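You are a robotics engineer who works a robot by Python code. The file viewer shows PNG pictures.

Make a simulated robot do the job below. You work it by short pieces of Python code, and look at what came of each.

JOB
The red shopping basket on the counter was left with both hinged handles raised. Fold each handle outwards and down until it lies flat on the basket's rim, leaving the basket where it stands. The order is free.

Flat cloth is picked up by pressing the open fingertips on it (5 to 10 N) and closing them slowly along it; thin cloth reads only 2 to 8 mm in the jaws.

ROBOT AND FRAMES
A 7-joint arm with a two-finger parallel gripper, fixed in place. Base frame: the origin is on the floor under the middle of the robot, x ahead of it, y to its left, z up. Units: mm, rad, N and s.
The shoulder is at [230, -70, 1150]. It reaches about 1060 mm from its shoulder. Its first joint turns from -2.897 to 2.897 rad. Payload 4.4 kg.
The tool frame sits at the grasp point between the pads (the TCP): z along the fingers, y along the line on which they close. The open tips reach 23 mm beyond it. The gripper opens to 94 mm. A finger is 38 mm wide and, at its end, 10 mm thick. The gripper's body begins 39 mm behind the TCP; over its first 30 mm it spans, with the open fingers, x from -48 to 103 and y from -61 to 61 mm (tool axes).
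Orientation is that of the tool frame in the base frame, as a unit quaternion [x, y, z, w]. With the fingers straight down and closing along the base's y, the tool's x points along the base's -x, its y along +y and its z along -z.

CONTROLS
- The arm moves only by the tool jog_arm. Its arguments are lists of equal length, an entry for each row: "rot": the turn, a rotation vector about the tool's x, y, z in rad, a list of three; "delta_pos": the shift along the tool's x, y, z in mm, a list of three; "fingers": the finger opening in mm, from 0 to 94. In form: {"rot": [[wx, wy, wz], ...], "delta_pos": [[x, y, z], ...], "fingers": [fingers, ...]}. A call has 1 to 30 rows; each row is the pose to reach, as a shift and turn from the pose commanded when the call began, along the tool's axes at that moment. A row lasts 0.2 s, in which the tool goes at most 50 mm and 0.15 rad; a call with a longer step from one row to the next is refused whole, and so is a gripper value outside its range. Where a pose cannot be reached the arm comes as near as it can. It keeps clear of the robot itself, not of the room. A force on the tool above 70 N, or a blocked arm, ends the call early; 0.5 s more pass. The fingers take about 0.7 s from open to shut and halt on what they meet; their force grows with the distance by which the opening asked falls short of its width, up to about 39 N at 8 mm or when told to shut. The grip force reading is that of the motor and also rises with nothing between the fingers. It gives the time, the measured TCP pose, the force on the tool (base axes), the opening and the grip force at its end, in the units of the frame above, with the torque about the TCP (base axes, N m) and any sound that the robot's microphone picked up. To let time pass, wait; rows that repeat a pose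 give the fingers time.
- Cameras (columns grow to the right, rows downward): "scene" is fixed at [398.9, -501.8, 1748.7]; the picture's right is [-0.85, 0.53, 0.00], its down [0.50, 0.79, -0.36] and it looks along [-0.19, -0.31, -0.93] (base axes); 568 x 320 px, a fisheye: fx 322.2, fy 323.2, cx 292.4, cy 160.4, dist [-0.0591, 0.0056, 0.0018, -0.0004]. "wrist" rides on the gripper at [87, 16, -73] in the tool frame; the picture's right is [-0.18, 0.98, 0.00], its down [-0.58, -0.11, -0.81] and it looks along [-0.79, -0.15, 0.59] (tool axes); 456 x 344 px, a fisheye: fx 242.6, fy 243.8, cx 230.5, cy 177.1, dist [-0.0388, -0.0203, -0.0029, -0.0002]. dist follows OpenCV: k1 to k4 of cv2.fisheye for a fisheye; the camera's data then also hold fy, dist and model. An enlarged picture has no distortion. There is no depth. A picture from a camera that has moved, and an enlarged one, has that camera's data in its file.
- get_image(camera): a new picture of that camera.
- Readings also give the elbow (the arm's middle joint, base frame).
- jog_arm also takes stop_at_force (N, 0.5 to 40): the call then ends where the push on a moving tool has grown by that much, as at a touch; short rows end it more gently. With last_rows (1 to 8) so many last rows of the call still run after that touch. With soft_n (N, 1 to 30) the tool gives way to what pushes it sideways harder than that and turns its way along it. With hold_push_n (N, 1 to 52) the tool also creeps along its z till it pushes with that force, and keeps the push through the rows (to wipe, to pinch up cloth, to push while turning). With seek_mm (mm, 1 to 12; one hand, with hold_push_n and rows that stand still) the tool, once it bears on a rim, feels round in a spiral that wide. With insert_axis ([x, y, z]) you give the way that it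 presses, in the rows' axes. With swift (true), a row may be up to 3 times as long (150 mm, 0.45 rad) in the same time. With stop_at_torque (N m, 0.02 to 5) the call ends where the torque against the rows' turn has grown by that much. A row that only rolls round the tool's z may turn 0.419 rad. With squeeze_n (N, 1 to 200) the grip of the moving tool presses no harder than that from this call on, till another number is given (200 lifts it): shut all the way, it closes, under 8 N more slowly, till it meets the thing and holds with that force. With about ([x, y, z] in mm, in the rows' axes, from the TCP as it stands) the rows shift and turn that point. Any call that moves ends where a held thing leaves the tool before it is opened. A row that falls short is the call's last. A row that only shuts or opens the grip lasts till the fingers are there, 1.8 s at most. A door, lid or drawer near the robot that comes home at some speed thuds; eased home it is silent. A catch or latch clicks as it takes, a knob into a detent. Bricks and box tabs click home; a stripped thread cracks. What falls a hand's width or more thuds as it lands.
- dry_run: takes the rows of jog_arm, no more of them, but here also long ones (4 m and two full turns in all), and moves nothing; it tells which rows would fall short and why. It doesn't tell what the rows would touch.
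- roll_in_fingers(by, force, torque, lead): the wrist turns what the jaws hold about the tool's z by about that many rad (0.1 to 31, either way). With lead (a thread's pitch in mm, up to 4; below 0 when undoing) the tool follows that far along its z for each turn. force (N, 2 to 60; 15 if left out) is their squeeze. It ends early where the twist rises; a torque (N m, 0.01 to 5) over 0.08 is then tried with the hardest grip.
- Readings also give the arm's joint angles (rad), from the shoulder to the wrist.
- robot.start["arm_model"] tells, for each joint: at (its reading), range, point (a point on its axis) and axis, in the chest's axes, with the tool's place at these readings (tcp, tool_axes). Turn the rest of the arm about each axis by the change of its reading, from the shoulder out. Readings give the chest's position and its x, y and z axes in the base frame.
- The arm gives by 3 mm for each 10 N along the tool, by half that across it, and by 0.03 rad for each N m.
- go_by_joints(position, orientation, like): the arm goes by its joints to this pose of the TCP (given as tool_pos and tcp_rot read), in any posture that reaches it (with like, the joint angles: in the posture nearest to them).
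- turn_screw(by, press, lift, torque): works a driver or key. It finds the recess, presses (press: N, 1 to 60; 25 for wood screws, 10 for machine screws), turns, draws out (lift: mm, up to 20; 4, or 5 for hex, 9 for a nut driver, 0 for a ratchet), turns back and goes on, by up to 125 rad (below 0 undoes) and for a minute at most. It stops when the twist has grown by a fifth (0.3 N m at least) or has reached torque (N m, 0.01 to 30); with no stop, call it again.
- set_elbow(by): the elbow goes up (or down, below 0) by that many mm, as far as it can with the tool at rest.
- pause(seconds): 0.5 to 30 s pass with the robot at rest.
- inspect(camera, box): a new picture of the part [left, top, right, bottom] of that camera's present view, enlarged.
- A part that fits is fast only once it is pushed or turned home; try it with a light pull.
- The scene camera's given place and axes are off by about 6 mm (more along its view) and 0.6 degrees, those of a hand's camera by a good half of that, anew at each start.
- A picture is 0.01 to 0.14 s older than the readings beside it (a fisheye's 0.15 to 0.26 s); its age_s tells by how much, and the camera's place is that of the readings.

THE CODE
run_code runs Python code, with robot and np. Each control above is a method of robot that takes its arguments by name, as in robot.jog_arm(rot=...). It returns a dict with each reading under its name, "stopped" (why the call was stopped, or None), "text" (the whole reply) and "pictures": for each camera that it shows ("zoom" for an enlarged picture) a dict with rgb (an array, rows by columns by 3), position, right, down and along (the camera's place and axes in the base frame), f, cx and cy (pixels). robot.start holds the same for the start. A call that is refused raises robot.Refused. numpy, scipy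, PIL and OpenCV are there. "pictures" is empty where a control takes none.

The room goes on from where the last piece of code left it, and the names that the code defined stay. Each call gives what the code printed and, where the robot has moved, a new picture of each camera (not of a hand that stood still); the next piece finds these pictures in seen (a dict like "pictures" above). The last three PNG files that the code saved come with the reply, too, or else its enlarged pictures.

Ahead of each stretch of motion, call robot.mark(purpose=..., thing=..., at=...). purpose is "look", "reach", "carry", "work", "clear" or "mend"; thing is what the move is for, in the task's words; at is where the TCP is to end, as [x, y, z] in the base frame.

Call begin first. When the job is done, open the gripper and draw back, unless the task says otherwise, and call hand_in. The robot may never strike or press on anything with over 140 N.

Request:
begin()

```text
The code runs in /workdir/runs/start0.
t: 0.0
tool_pos: [209.2, -501.1, 1499.3]
tcp_rot: [0.0, 1.0, 0.001, 0.0]
ft_force: [0.2, -0.2, -0.4]
ft_torque: [-0.04, -0.02, 0.0]
width: 94.1
gripper_force: 0.0
joint angles: [1.599, -0.047, -0.023, 1.578, -0.002, 1.611, -1.621]
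elbow: [230.4, -92.1, 1616.6]
chest position: [230.5, -0.7, 1149.5]
chest axes: [[1.0, -0.0002, -0.0008], [0.0002, 1.0, 0.0007], [0.0008, -0.0007, 1.0]]
at 0 s; pictures: scene, wrist
```

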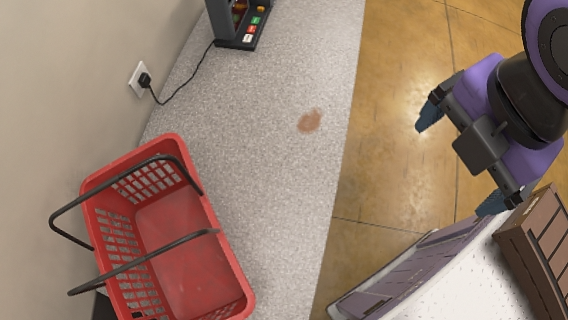

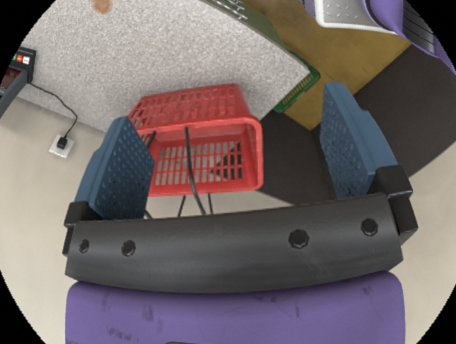

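```python
import json
print({k:v for k,v in robot.start.items() if k not in('pictures','text')})
for k,p in robot.start['pictures'].items():
    print(k,{a:b for a,b in p.items() if a!='rgb'})
from PIL import Image
r=robot.inspect(camera='scene',box=[30,110,290,320])
print(r['text'])
z=r['pictures']['zoom']; print({a:b for a,b in z.items() if a!='rgb'}, z['rgb'].shape)
r2=robot.inspect(camera='wrist',box=[110,70,290,230])
z2=r2['pictures']['zoom']; print({a:b for a,b in z2.items() if a!='rgb'}, z2['rgb'].shape)
```

```text
{'stopped': None, 't': 0.0, 'tool_pos': [209.2, -501.1, 1499.3], 'tcp_rot': [0.0, 1.0, 0.001, 0.0], 'ft_force': [0.2, -0.2, -0.4], 'ft_torque': [-0.04, -0.02, 0.0], 'width': 94.1, 'gripper_force': 0.0, 'joint angles': [1.599, -0.047, -0.023, 1.578, -0.002, 1.611, -1.621], 'elbow': [230.4, -92.1, 1616.6], 'chest position': [230.5, -0.7, 1149.5], 'chest axes': [[1.0, -0.0002, -0.0008], [0.0002, 1.0, 0.0007], [0.0008, -0.0007, 1.0]], 'arm_model': {'at': [1.59959, -0.04765, -0.02182, 1.57795, -0.00105, 1.61129, -1.62106], 'range': [[-2.86234, 2.86234], [-1.46608, 2.05949], [-2.56563, 2.56563], [0.03491, 2.56563], [-2.86234, 2.86234], [-2.00713, 2.00713], [-3.00197, 3.00197]], 'point': [[-0.8, -69.3, -159.5], [-0.9, -69.2, 0.5], [-0.8, -62.5, 140.3], [-2.7, -88.5, 468.4], [-9.4, -218.8, 515.6], [-23.6, -499.5, 527.2], [-23.6, -499.5, 457.2]], 'axis': [[0.0008, -0.0007, -1.0], [0.9996, -0.0287, 0.0008], [0.0006, 0.0482, 0.9988], [0.9987, -0.0506, 0.0018], [-0.0506, -0.9979, 0.0411], [0.9987, -0.0506, 0.0007], [0.0007, -0.0007, -1.0]], 'slides': [False, False, False, False, False, False, False], 'tcp': [-23.5, -499.6, 350.2], 'tool_axes': [[-1.0, 0.0003, -0.0007], [0.0003, 1.0, -0.0007], [0.0007, -0.0007, -1.0]]}}
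scene {'position': array([ 398.9, -501.8, 1748.7]), 'right': array([-0.8453,  0.5342,  0.    ]), 'down': array([ 0.4979,  0.7879, -0.3623]), 'along': array([-0.1936, -0.3063, -0.932 ]), 'f': 322.2, 'cx': 292.4, 'cy': 160.4, 'fy': 323.2, 'dist': array([-0.0591,  0.0056,  0.0018, -0.0004]), 'model': 'fisheye', 'age_s': 0.213}
wrist {'position': array([ 121.5, -486.1, 1571.3]), 'right': array([0.1852, 0.9827, 0.001 ]), 'down': array([ 0.5825, -0.1106,  0.8052]), 'along': array([ 0.7915, -0.1486, -0.593 ]), 'f': 242.6, 'cx': 230.5, 'cy': 177.1, 'fy': 243.8, 'dist': array([-0.0388, -0.0203, -0.0029, -0.0002]), 'model': 'fisheye', 'age_s': 0.243}
1.32 times; it has an f, cx and cy of its own
{'position': array([ 398.9, -501.8, 1748.7]), 'right': array([-0.8453,  0.5342,  0.    ]), 'down': array([ 0.4979,  0.7879, -0.3623]), 'along': array([-0.1936, -0.3063, -0.932 ]), 'f': 424.0, 'cx': 571.0, 'cy': 157.4, 'age_s': 0.213} (568, 568, 3)
{'position': array([ 121.5, -486.1, 1571.3]), 'right': array([0.1852, 0.9827, 0.001 ]), 'down': array([ 0.5825, -0.1106,  0.8052]), 'along': array([ 0.7915, -0.1486, -0.593 ]), 'f': 520.9, 'cx': 314.1, 'cy': 302.9, 'age_s': 0.243} (456, 456, 3)
at 0 s; pictures: 002_zoom.png, 003_zoom.png
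```

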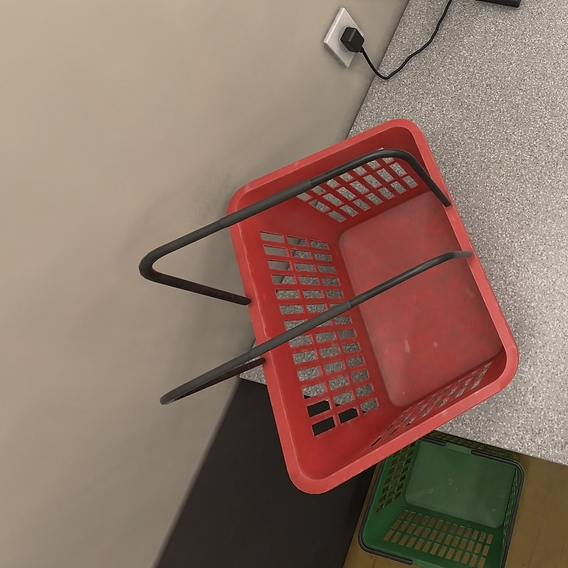

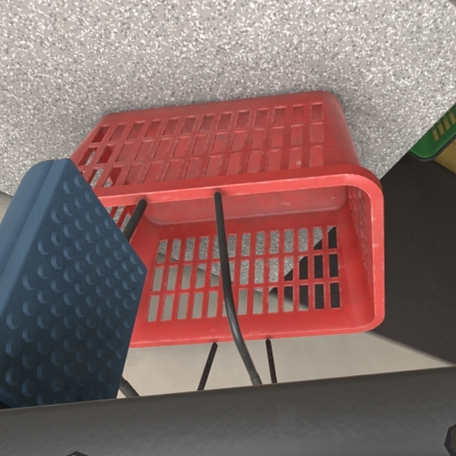

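```python
import cv2
from PIL import Image, ImageDraw
def ray(p,u,v):
    if p.get('model')=='fisheye':
        K=np.array([[p['f'],0,p['cx']],[0,p['fy'],p['cy']],[0,0,1]])
        x,y=cv2.fisheye.undistortPoints(np.array([[[u,v]]],float),K,np.array(p['dist']))[0,0]
    else:
        x=(u-p['cx'])/p['f']; y=(v-p['cy'])/p['f']
    d=x*np.array(p['right'])+y*np.array(p['down'])+np.array(p['along'])
    return np.array(p['position'],float), d/np.linalg.norm(d)
def proj(p,X):
    X=np.atleast_2d(np.array(X,float))-p['position']
    c=np.stack([X@p['right'],X@p['down'],X@p['along']],1)
    if p.get('model')=='fisheye':
        r=np.hypot(c[:,0],c[:,1]); th=np.arctan2(r,c[:,2]); k=p['dist']
        td=th*(1+k[0]*th**2+k[1]*th**4+k[2]*th**6+k[3]*th**8)
        return np.stack([p['cx']+p['f']*td*c[:,0]/r,p['cy']+p['fy']*td*c[:,1]/r],1)
    return np.stack([p['cx']+p['f']*c[:,0]/c[:,2],p['cy']+p['f']*c[:,1]/c[:,2]],1)
def tri(*rays):
    A=np.zeros((3,3));b=np.zeros(3)
    for o,d in rays:
        M=np.eye(3)-np.outer(d,d);A+=M;b+=M@o
    X=np.linalg.solve(A,b)
    return X,[float(np.linalg.norm(np.cross(X-o,d))) for o,d in rays]
def onz(p,u,v,zz):
    o,d=ray(p,u,v); return o+d*(zz-o[2])/d[2]
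def zoom(cam,box):
    return robot.inspect(camera=cam,box=box)['pictures']['zoom']
def show(p,name,s=2,pts=None,grid=50):
    im=Image.fromarray(np.array(p['rgb'],np.uint8)); im=im.resize((im.width*s,im.height*s),Image.LANCZOS)
    d=ImageDraw.Draw(im)
    if grid:
        for u in range(0,im.width//s,grid):
            d.line([(u*s+s/2,0),(u*s+s/2,8)],fill='yellow'); d.text((u*s+2,8),str(u),fill='yellow')
            for v in range(0,im.height//s,grid):
                d.point([(u*s+s//2,v*s+s//2)],fill='yellow')
        for v in range(0,im.height//s,grid):
            d.line([(0,v*s+s/2),(8,v*s+s/2)],fill='yellow'); d.text((8,v*s),str(v),fill='yellow')
    if pts is not None:
        for u,v in proj(p,pts):
            u=(u+.5)*s;v=(v+.5)*s
            d.ellipse([u-2,v-2,u+2,v+2],outline='cyan')
    im.save(name)
zs0=z; zw0=z2
zs1=zoom('scene',[150,140,250,240])
zs2=zoom('scene',[40,195,140,300])
zw1=zoom('wrist',[140,110,230,220])
show(zs1,'a.png');show(zs2,'b.png');show(zw1,'c.png')
```

```text
at 0 s; pictures: a.png, b.png, c.png
```

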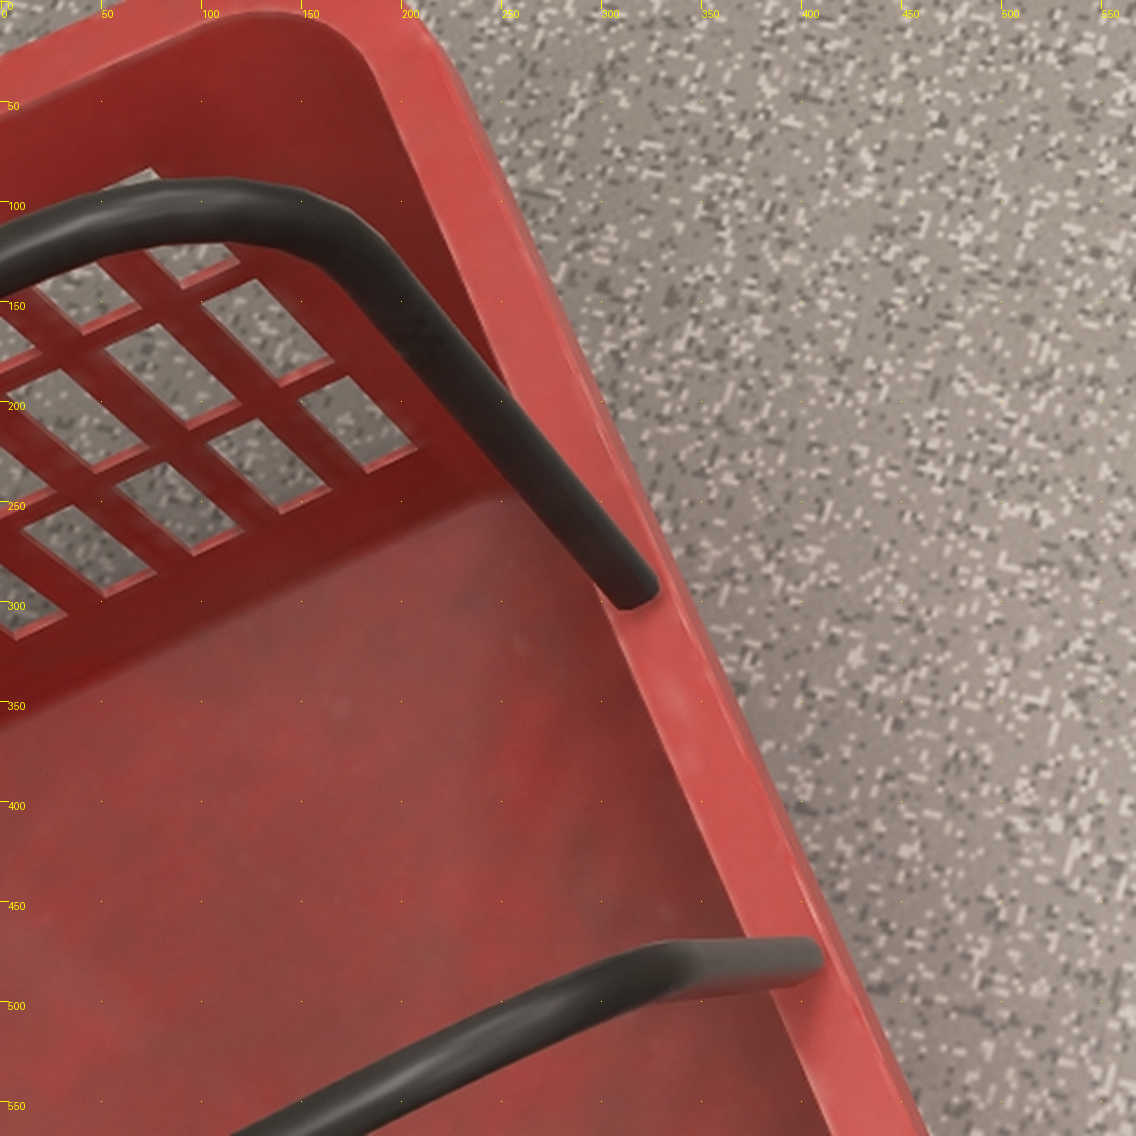

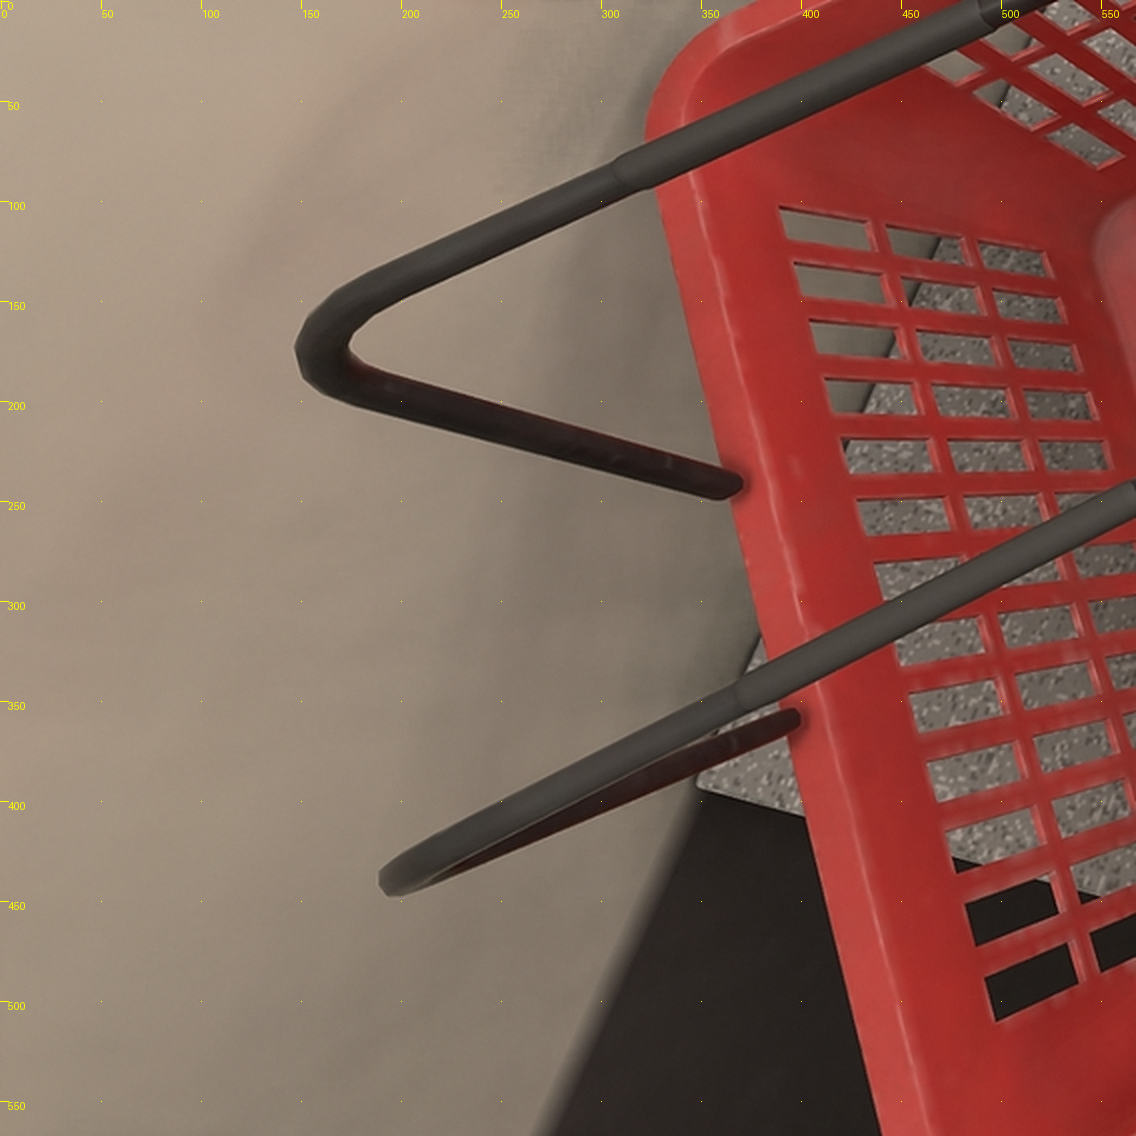

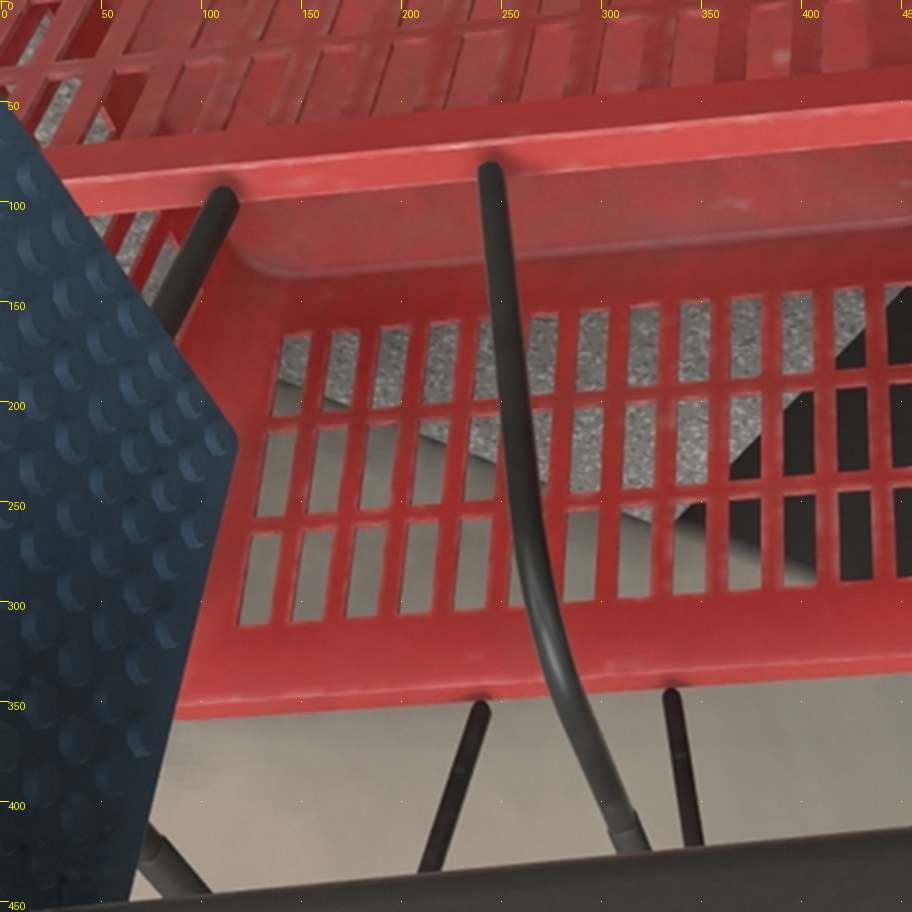

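```python
np.set_printoptions(precision=1,suppress=True)
def R2(p,u,v): return ray(p,u/2-.25,v/2-.25)
An=tri(R2(zs1,630,590),R2(zw1,224,198));Bn=tri(R2(zs1,806,961),R2(zw1,490,171))
Af=tri(R2(zs2,728,485),R2(zw1,481,708));Bf=tri(R2(zs2,790,719),R2(zw1,671,695))
As=tri(R2(zs2,990,12),R2(zw1,152,848));Bs=tri(R2(zs2,1132,495),R2(zw1,623,825))
for n in 'An Bn Af Bf As Bs'.split(): print(n,eval(n))
zs3=zoom('scene',[90,150,200,290]); show(zs3,'a.png')
zs4=zoom('scene',[60,110,280,330]) if False else zs0
show(zs0,'b.png'); show(zw0,'c.png')
```

```text
An (array([ 465. , -734.1, 1154.4]), [2.1434214523150747, 2.143421452315311])
Bn (array([ 468.9, -652.5, 1155.4]), [2.2038643722717657, 2.203864372271724])
Af (array([ 746.2, -753.3, 1158.7]), [1.5652542538010537, 1.5652542538011962])
Bf (array([ 750.3, -672.9, 1159.3]), [1.4040161051616848, 1.4040161051614823])
As (array([ 556.3, -766.2, 1319.9]), [1.4119319740904157, 1.411931974090323])
Bs (array([ 570.3, -630.8, 1319. ]), [1.2387197251346966, 1.238719725134645])
at 0 s; pictures: a.png, b.png, c.png
```

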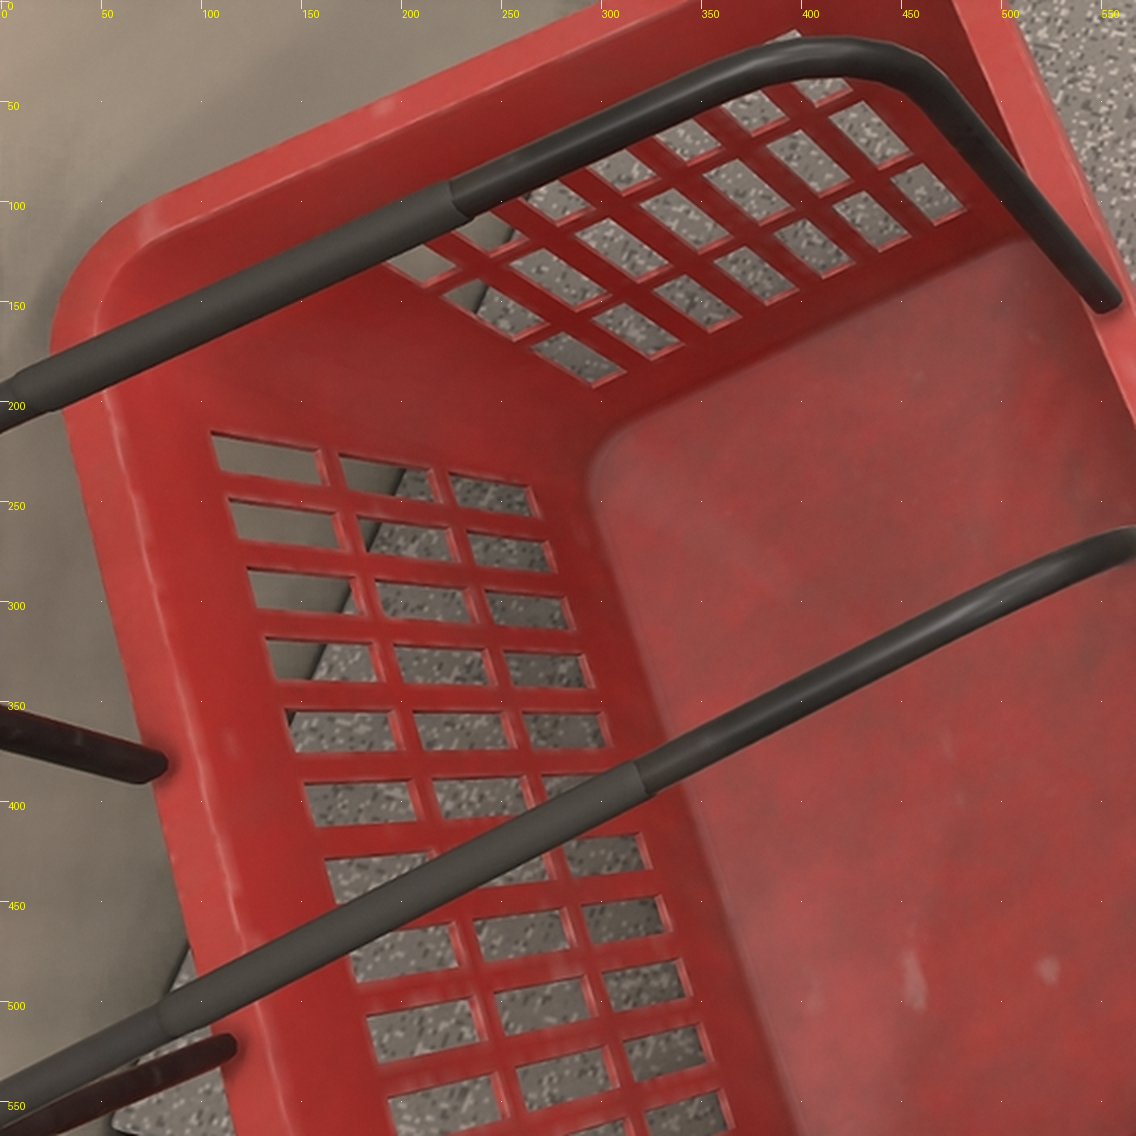

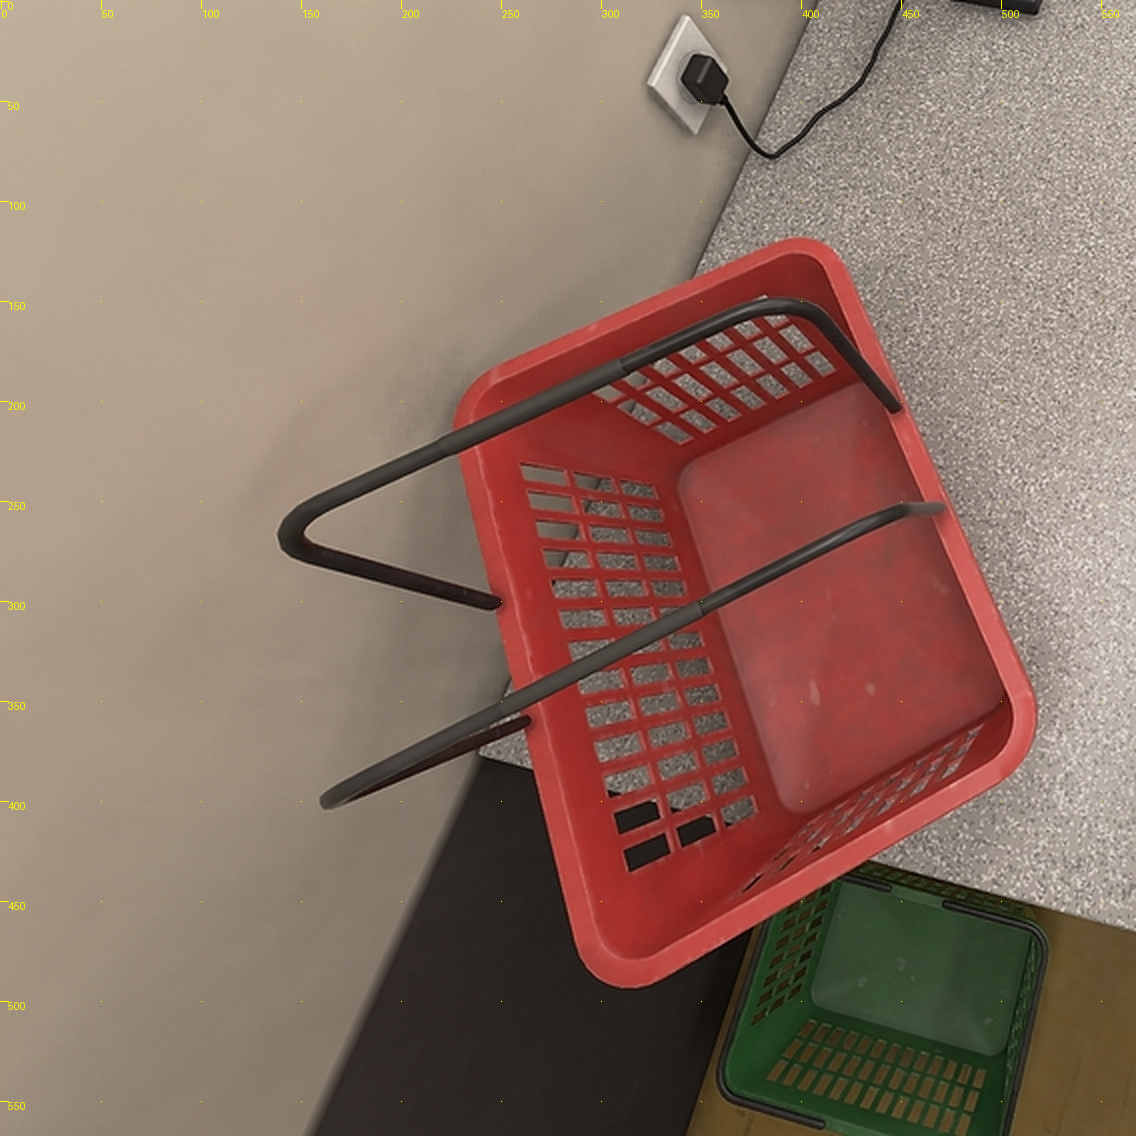

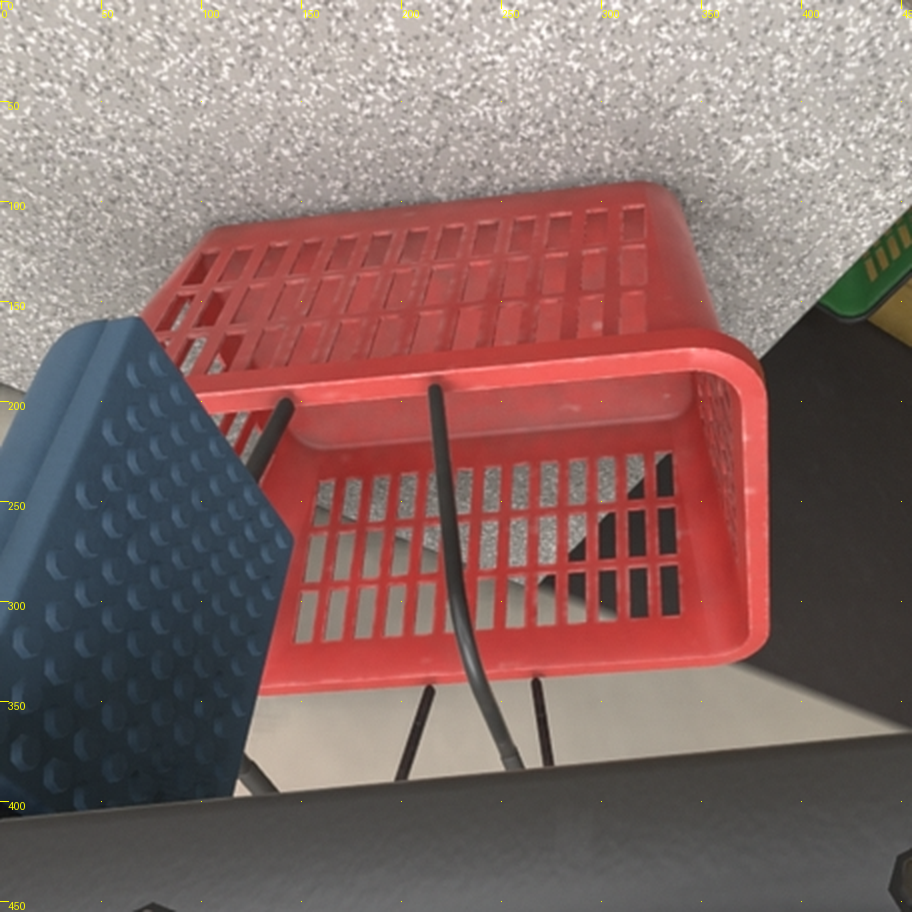

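```python
# counter corner seen in both
cc=tri(R2(zs2,697,787),R2(zw1,665,528)); print('counter corner',cc)
zc=cc[0][2]
for uv in [(810,0),(695,272),(480,755)]: print('wall line',onz(zs0,uv[0]/2,uv[1]/2,zc))
for uv in [(870,860),(1135,932)]: print('counter end',onz(zs0,uv[0]/2,uv[1]/2,zc))
C=(An[0]+Bn[0]+Af[0]+Bf[0])/4
u=(Af[0]+Bf[0]-An[0]-Bn[0]);u[2]=0;u/=np.linalg.norm(u); v=np.cross([0,0,1],u); print(C,u*100,v*100)
def loc(X): X=np.array(X)-C; return np.array([X@u,X@v,X[2]])
for nm,uv in [('Aout',(500,364)),('Aout',(770,243)),('Ain',(510,381)),('Ain',(775,259)),('Bout',(660,980)),('Bout',(1005,780)),('Bin',(650,953)),('Bin',(995,757))]:
    print(nm,loc(onz(zs0,uv[0]/2,uv[1]/2,1156)))
As=tri(R2(zs3,460,199),R2(zw1,152,848));Bs=tri(R2(zs3,644,778),R2(zw1,623,825))
print(As,Bs,loc(As[0]),loc(Bs[0]))
print(loc(onz(zs3,10/2,398/2,As[0][2]+1)),loc(onz(zs3,165/2,1020/2,Bs[0][2]+1)))
try:
    zg=zoom('scene',[170,300,290,420]); show(zg,'a.png')
except Exception as e: print(e)
zf=zoom('scene',[400,60,568,230]); show(zf,'b.png')
zw2=zoom('wrist',[175,115,205,145]); show(zw2,'c.png')
```

```text
counter corner (array([ 930. , -735.3,  929. ]), [2.2846899818747803, 2.284689981874725])
wall line [  350.1 -1332.2   929. ]
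wall line [  602.4 -1064.9   929. ]
wall line [ 929.3 -731.8  929. ]
counter end [ 678.7 -481.5  929. ]
counter end [ 519.4 -321.7  929. ]
[ 607.6 -703.2 1156.9] [99.8 -7.   0. ] [ 7.  99.8 -0. ]
Aout [ 101.5 -205.6   -0.9]
Aout [-105.7 -205.9   -0.9]
Ain [  98.2 -189.    -0.9]
Ain [-104.5 -191.    -0.9]
Bout [106.7 213.4  -0.9]
Bout [-110.8  214.9   -0.9]
Bin [108.1 198.   -0.9]
Bin [-110.6  200.5   -0.9]
(array([ 557.3, -766.9, 1319.4]), [1.3677249236968856, 1.367724923696626]) (array([ 568.1, -629.8, 1320.2]), [1.5893860100094073, 1.5893860100092343]) [-45.7 -67.  162.4] [-44.5  70.5 163.3]
[ 51.1 -66.4 163.4] [ 49.4  71.6 164.3]
420 is not a number from 0 to 320
at 0 s; pictures: b.png, c.png
```

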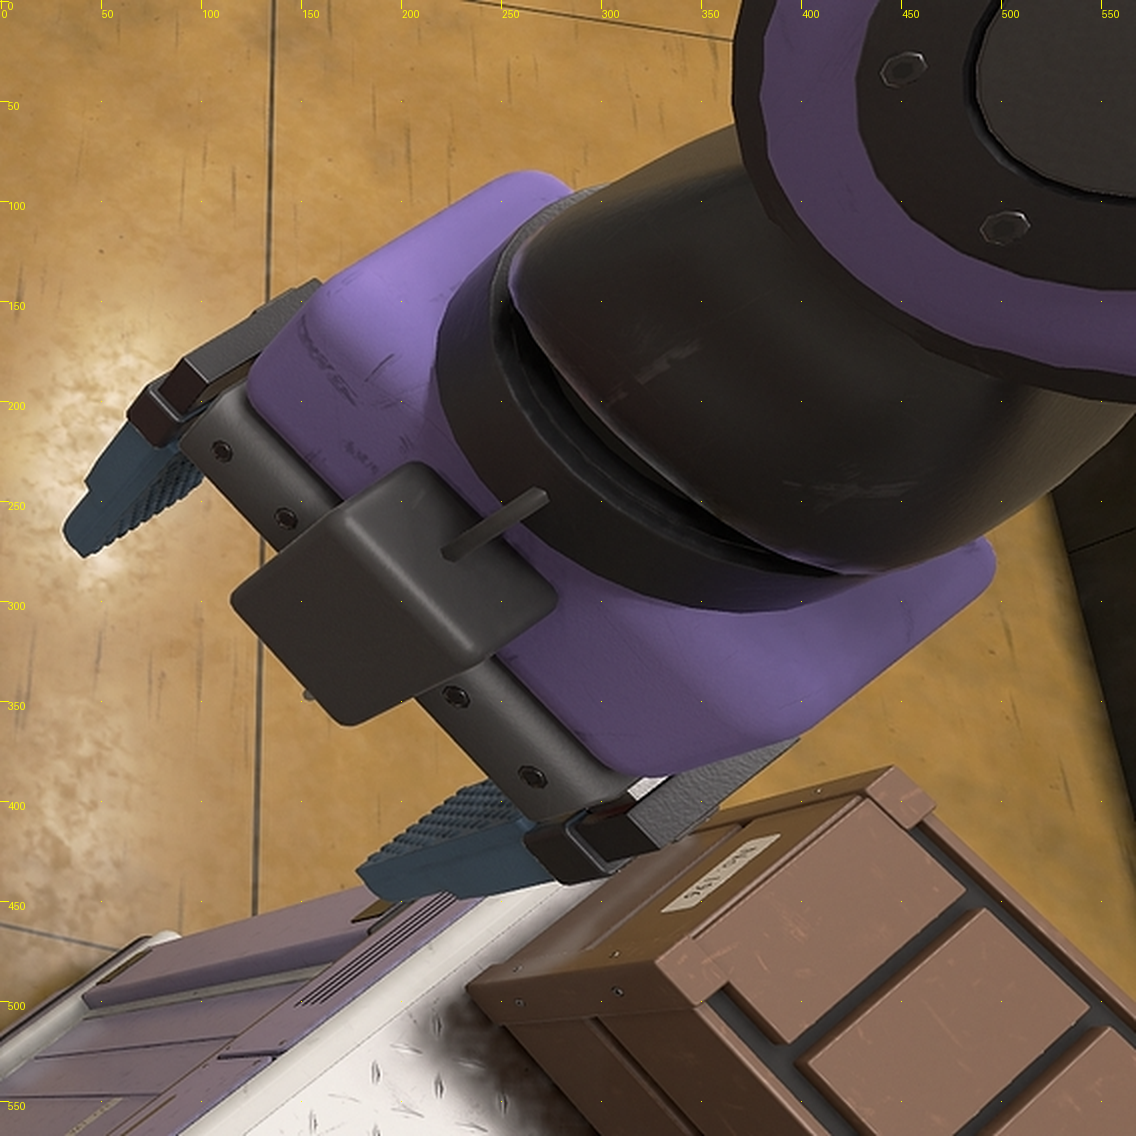

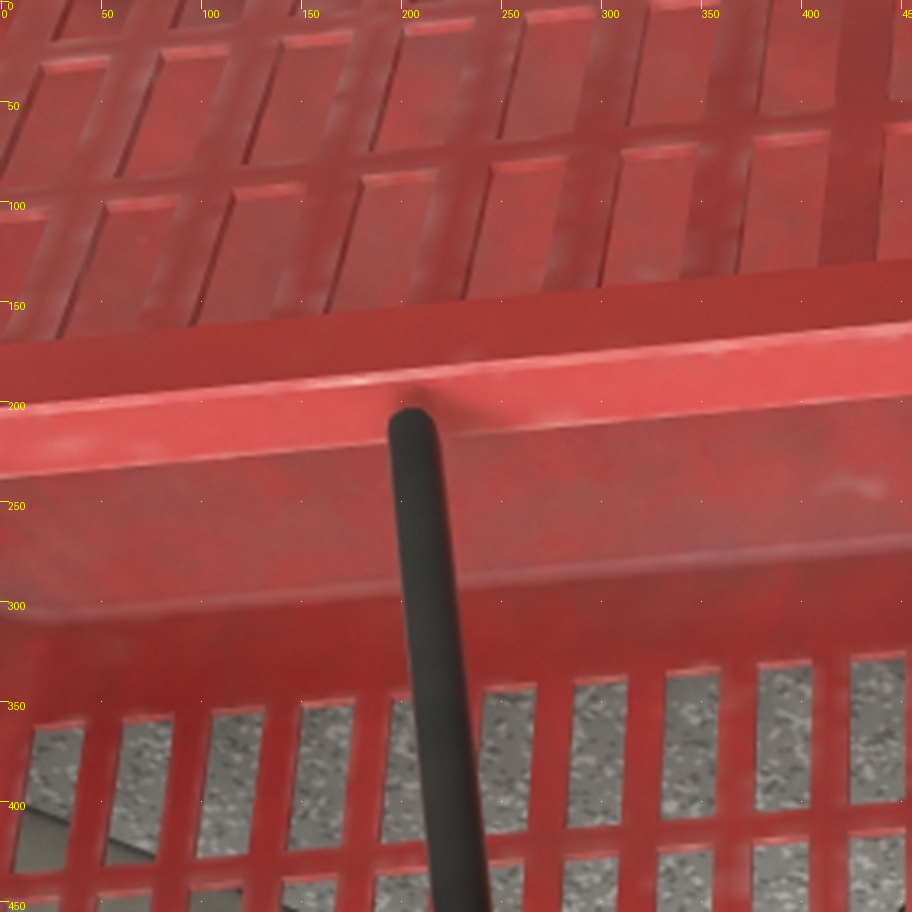

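```python
from scipy.spatial.transform import Rotation as Rot, Slerp
Z=np.array([0,0,1.])
cmd=[np.array(robot.start['tool_pos']),Rot.from_quat(robot.start['tcp_rot'])]
def ori(tv,tu=0):
    # fingers down, tipped by tv deg toward +v, and tu deg toward +u
    a=np.radians(tv); zt=np.sin(a)*v-np.cos(a)*Z; xt=-u; yt=np.cross(zt,xt)
    return Rot.from_matrix(np.stack([xt,yt,zt],1))*Rot.from_rotvec([0,-np.radians(tu),0])
def rows(poses,fing):
    p0,R0=cmd
    if np.isscalar(fing): fing=[fing]*len(poses)
    return dict(rot=[(R0.inv()*R).as_rotvec().tolist() for p,R in poses],delta_pos=[R0.inv().apply(p-p0).tolist() for p,R in poses],fingers=[float(f) for f in fing])
def go(poses,fing,**kw):
    r=robot.jog_arm(**rows(poses,fing),**kw)
    if r['stopped']: cmd[:]=[np.array(r['tool_pos']),Rot.from_quat(r['tcp_rot'])]
    else: cmd[:]=[np.array(poses[-1][0]),poses[-1][1]]
    print(r['text']); return r
def ease(n): 
    t=np.arange(1,n+1)/n; return (1-np.cos(np.pi*t))/2
def bez(P,s):
    P=[np.array(p,float) for p in P]
    while len(P)>1: P=[a+(b-a)*s for a,b in zip(P,P[1:])]
    return P[0]
def path(ctrl,R1,n):
    P=[cmd[0]]+list(ctrl); ss=np.linspace(0,1,400); pts=np.array([bez(P,s) for s in ss])
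    L=np.r_[0,np.cumsum(np.linalg.norm(np.diff(pts,axis=0),axis=1))]
    sl=Slerp([0,1],Rot.concatenate([cmd[1],R1]))
    return [(bez(P,np.interp(s*L[-1],L,ss)),sl(min(s,1))) for s in ease(n)]
H=40.5;RR=166
def bar(sg,th,uu=0): 
    t=np.radians(th); return C+uu*u+sg*(H+RR*np.sin(t))*v+RR*np.cos(t)*Z
def hold(sg,th,tv,d,uu=0,tu=0):
    R=ori(tv,tu); return (bar(sg,th,uu)-R.apply([0,0,d]),R)
pre=hold(1,10.5,20,65)
print(pre[0])
plan=[pre,hold(1,10.5,20,16),hold(1,50,5,16),hold(1,90,-10,16),hold(1,90,-10,100),hold(-1,9,-55,65,-25),hold(-1,9,-55,16,-25),hold(-1,30,-50,16,-25),hold(-1,50,-45,16,-25),hold(-1,70,-35,16,-25),hold(-1,90,-28,16,-25),hold(-1,90,-22,28,-25),hold(-1,90,-15,28,-25)]
print(robot.dry_run(**rows(plan,40))['text'])
```

```text
[ 611.  -654.8 1381.2]
every row is in reach
at 0 s; pictures: scene, wrist
```

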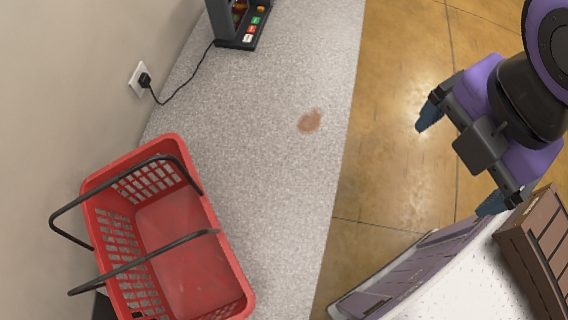

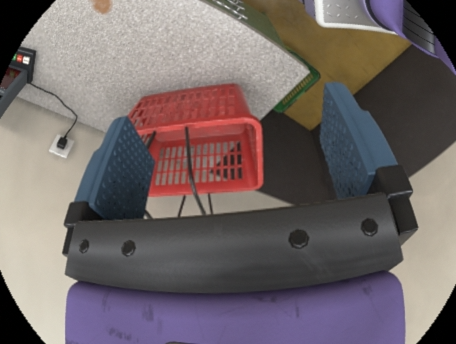

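```python
refbox={'An':[140,120,210,190],'Af':[65,160,135,230],'Bn':[200,250,270,320],'Bf':[80,250,150,320]}
ref={k:zoom('scene',b) for k,b in refbox.items()}
zw3=zoom('wrist',[190,110,280,200])
pp=path([[400,-590,1400],pre[0]],pre[1],16)
robot.mark(purpose='reach',thing='near handle of the red shopping basket',at=hold(1,10.5,20,16)[0].tolist())
r=go(pp,94+(40-94)*ease(16))
zw4=zoom('wrist',[130,40,330,240]); show(zw4,'a.png',pts=[bar(1,10.5,x) for x in(-48,0,48)]+[bar(-1,9,x) for x in(-48,0,48)]+[Af[0],Bf[0],An[0],Bn[0]])
```

```text
t: 4.5
tool_pos: [609.6, -654.3, 1383.1]
tcp_rot: [0.036, 0.984, 0.175, 0.006]
ft_force: [-0.4, 0.0, -0.7]
ft_torque: [-0.02, -0.02, -0.01]
width: 39.3
gripper_force: 0.0
joint angles: [1.126, 0.71, 0.195, 0.792, 0.098, 1.92, -0.866]
elbow: [382.2, -367.1, 1474.7]
joints allow a turn about the tool's z of: [4.014, -2.443]
chest position: [231.1, -1.4, 1149.5]
chest axes: [[1.0, 0.0, -0.0011], [0.0, 1.0, 0.0012], [0.0011, -0.0012, 1.0]]
at 5 s; pictures: scene, wrist, a.png
```

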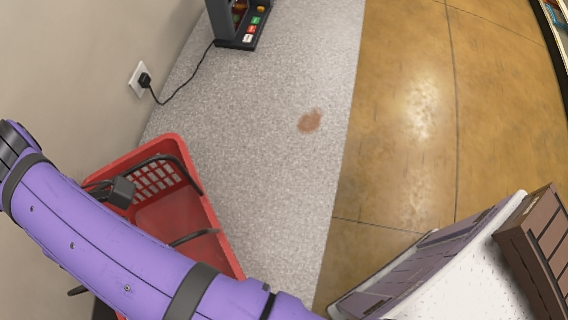

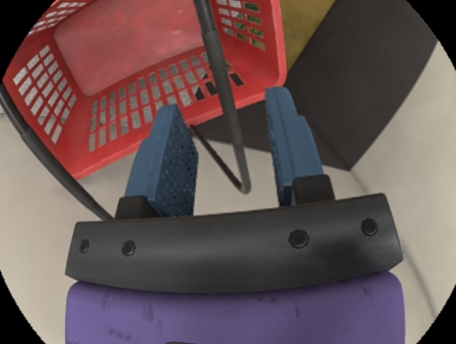

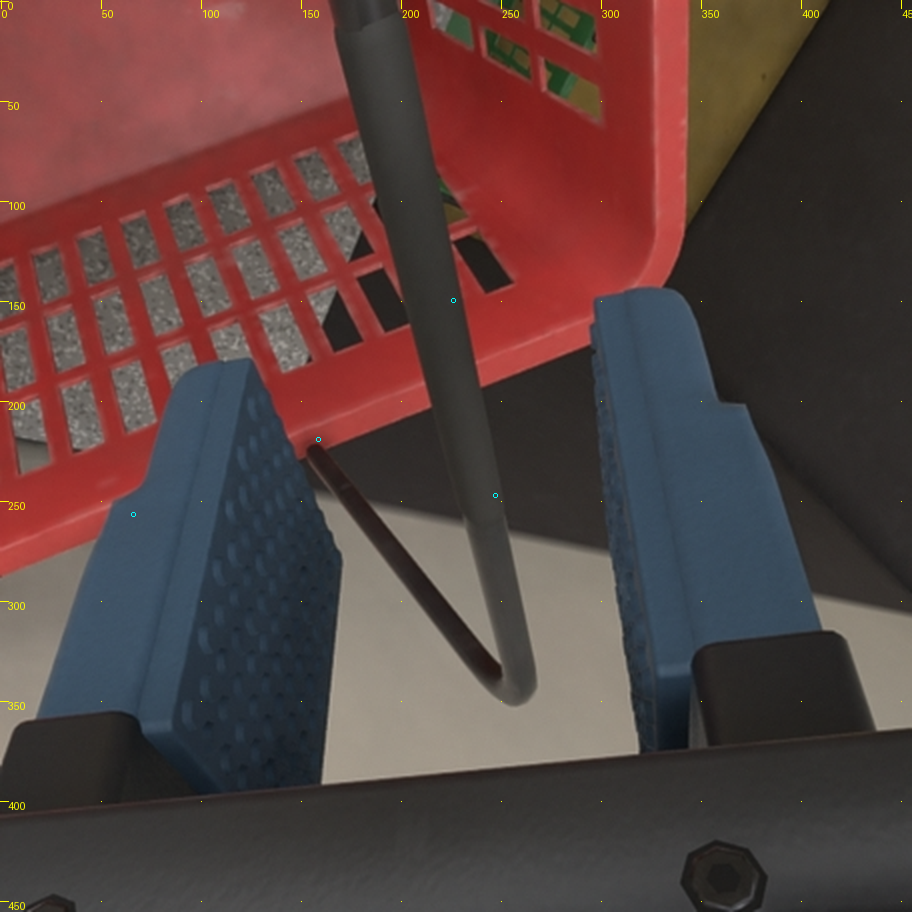

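```python
r_pre=r
zw5=zoom('wrist',[150,10,290,150]); show(zw5,'a.png')
zw6=zoom('wrist',[10,90,160,240]); show(zw6,'b.png')
show(zw3,'c.png')
print(zw5['position'],zw5['f'])
```

```text
[ 522.6 -657.8 1457.7] 576.4
at 5 s; pictures: a.png, b.png, c.png
```

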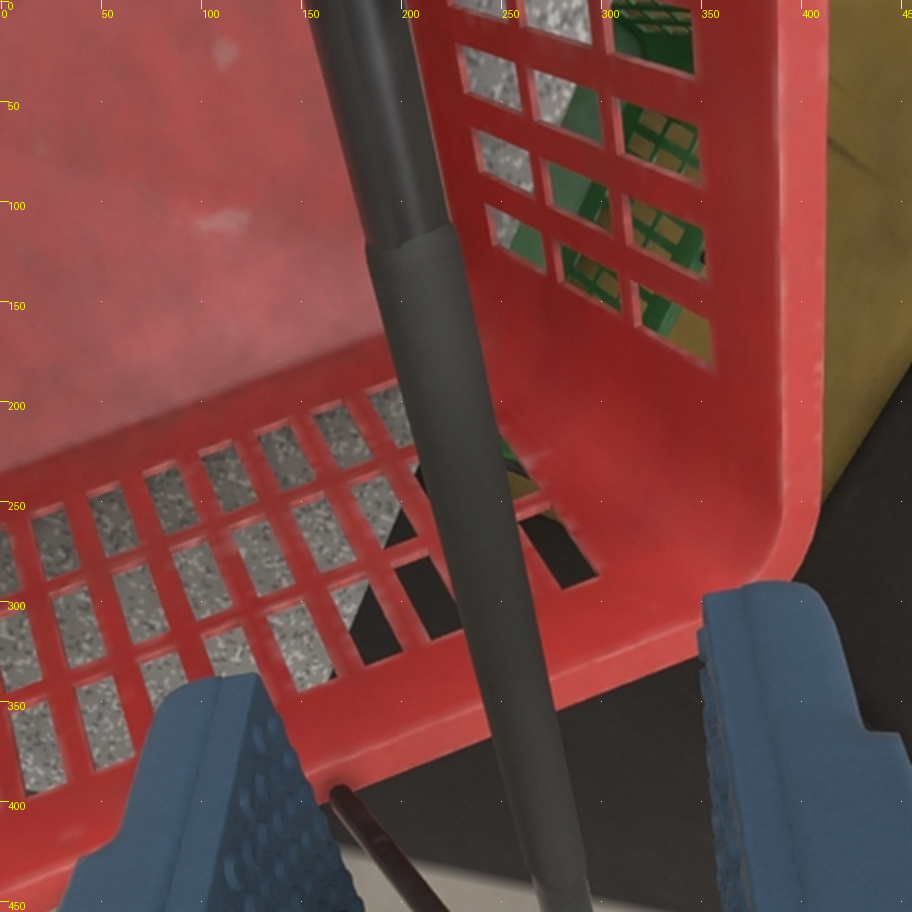

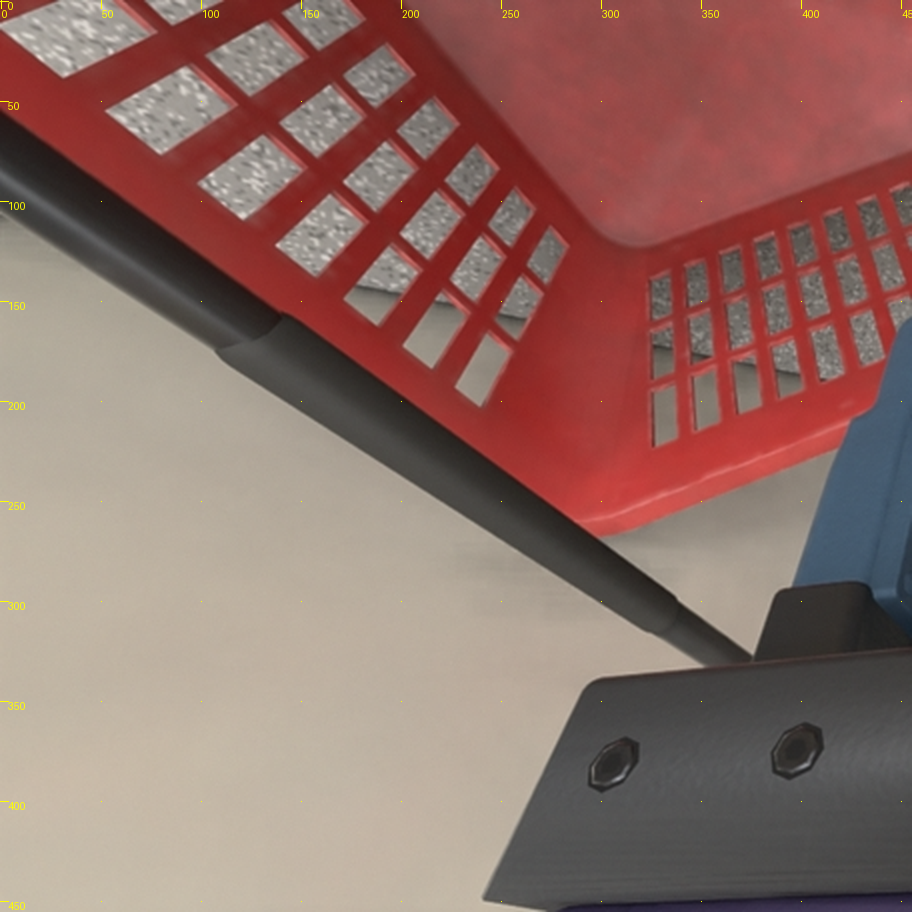

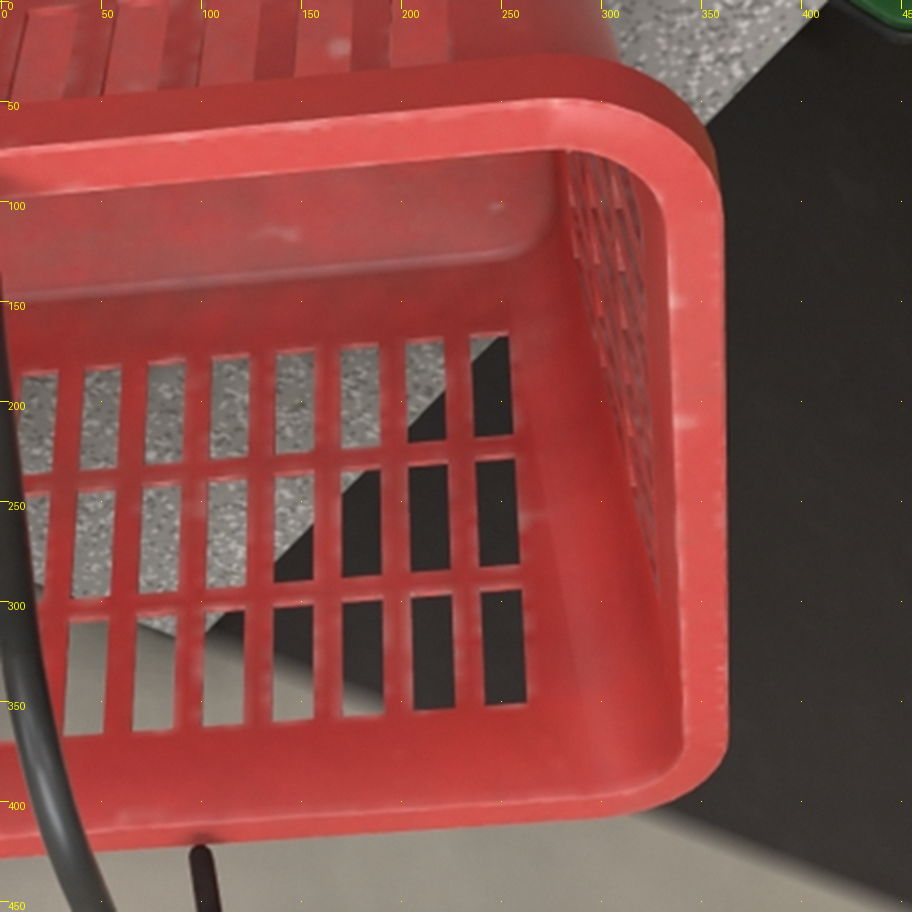

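```python
show(ref['Bf'],'a.png');show(ref['Af'],'b.png');show(ref['Bn'],'c.png')
```

```text
at 5 s; pictures: a.png, b.png, c.png
```

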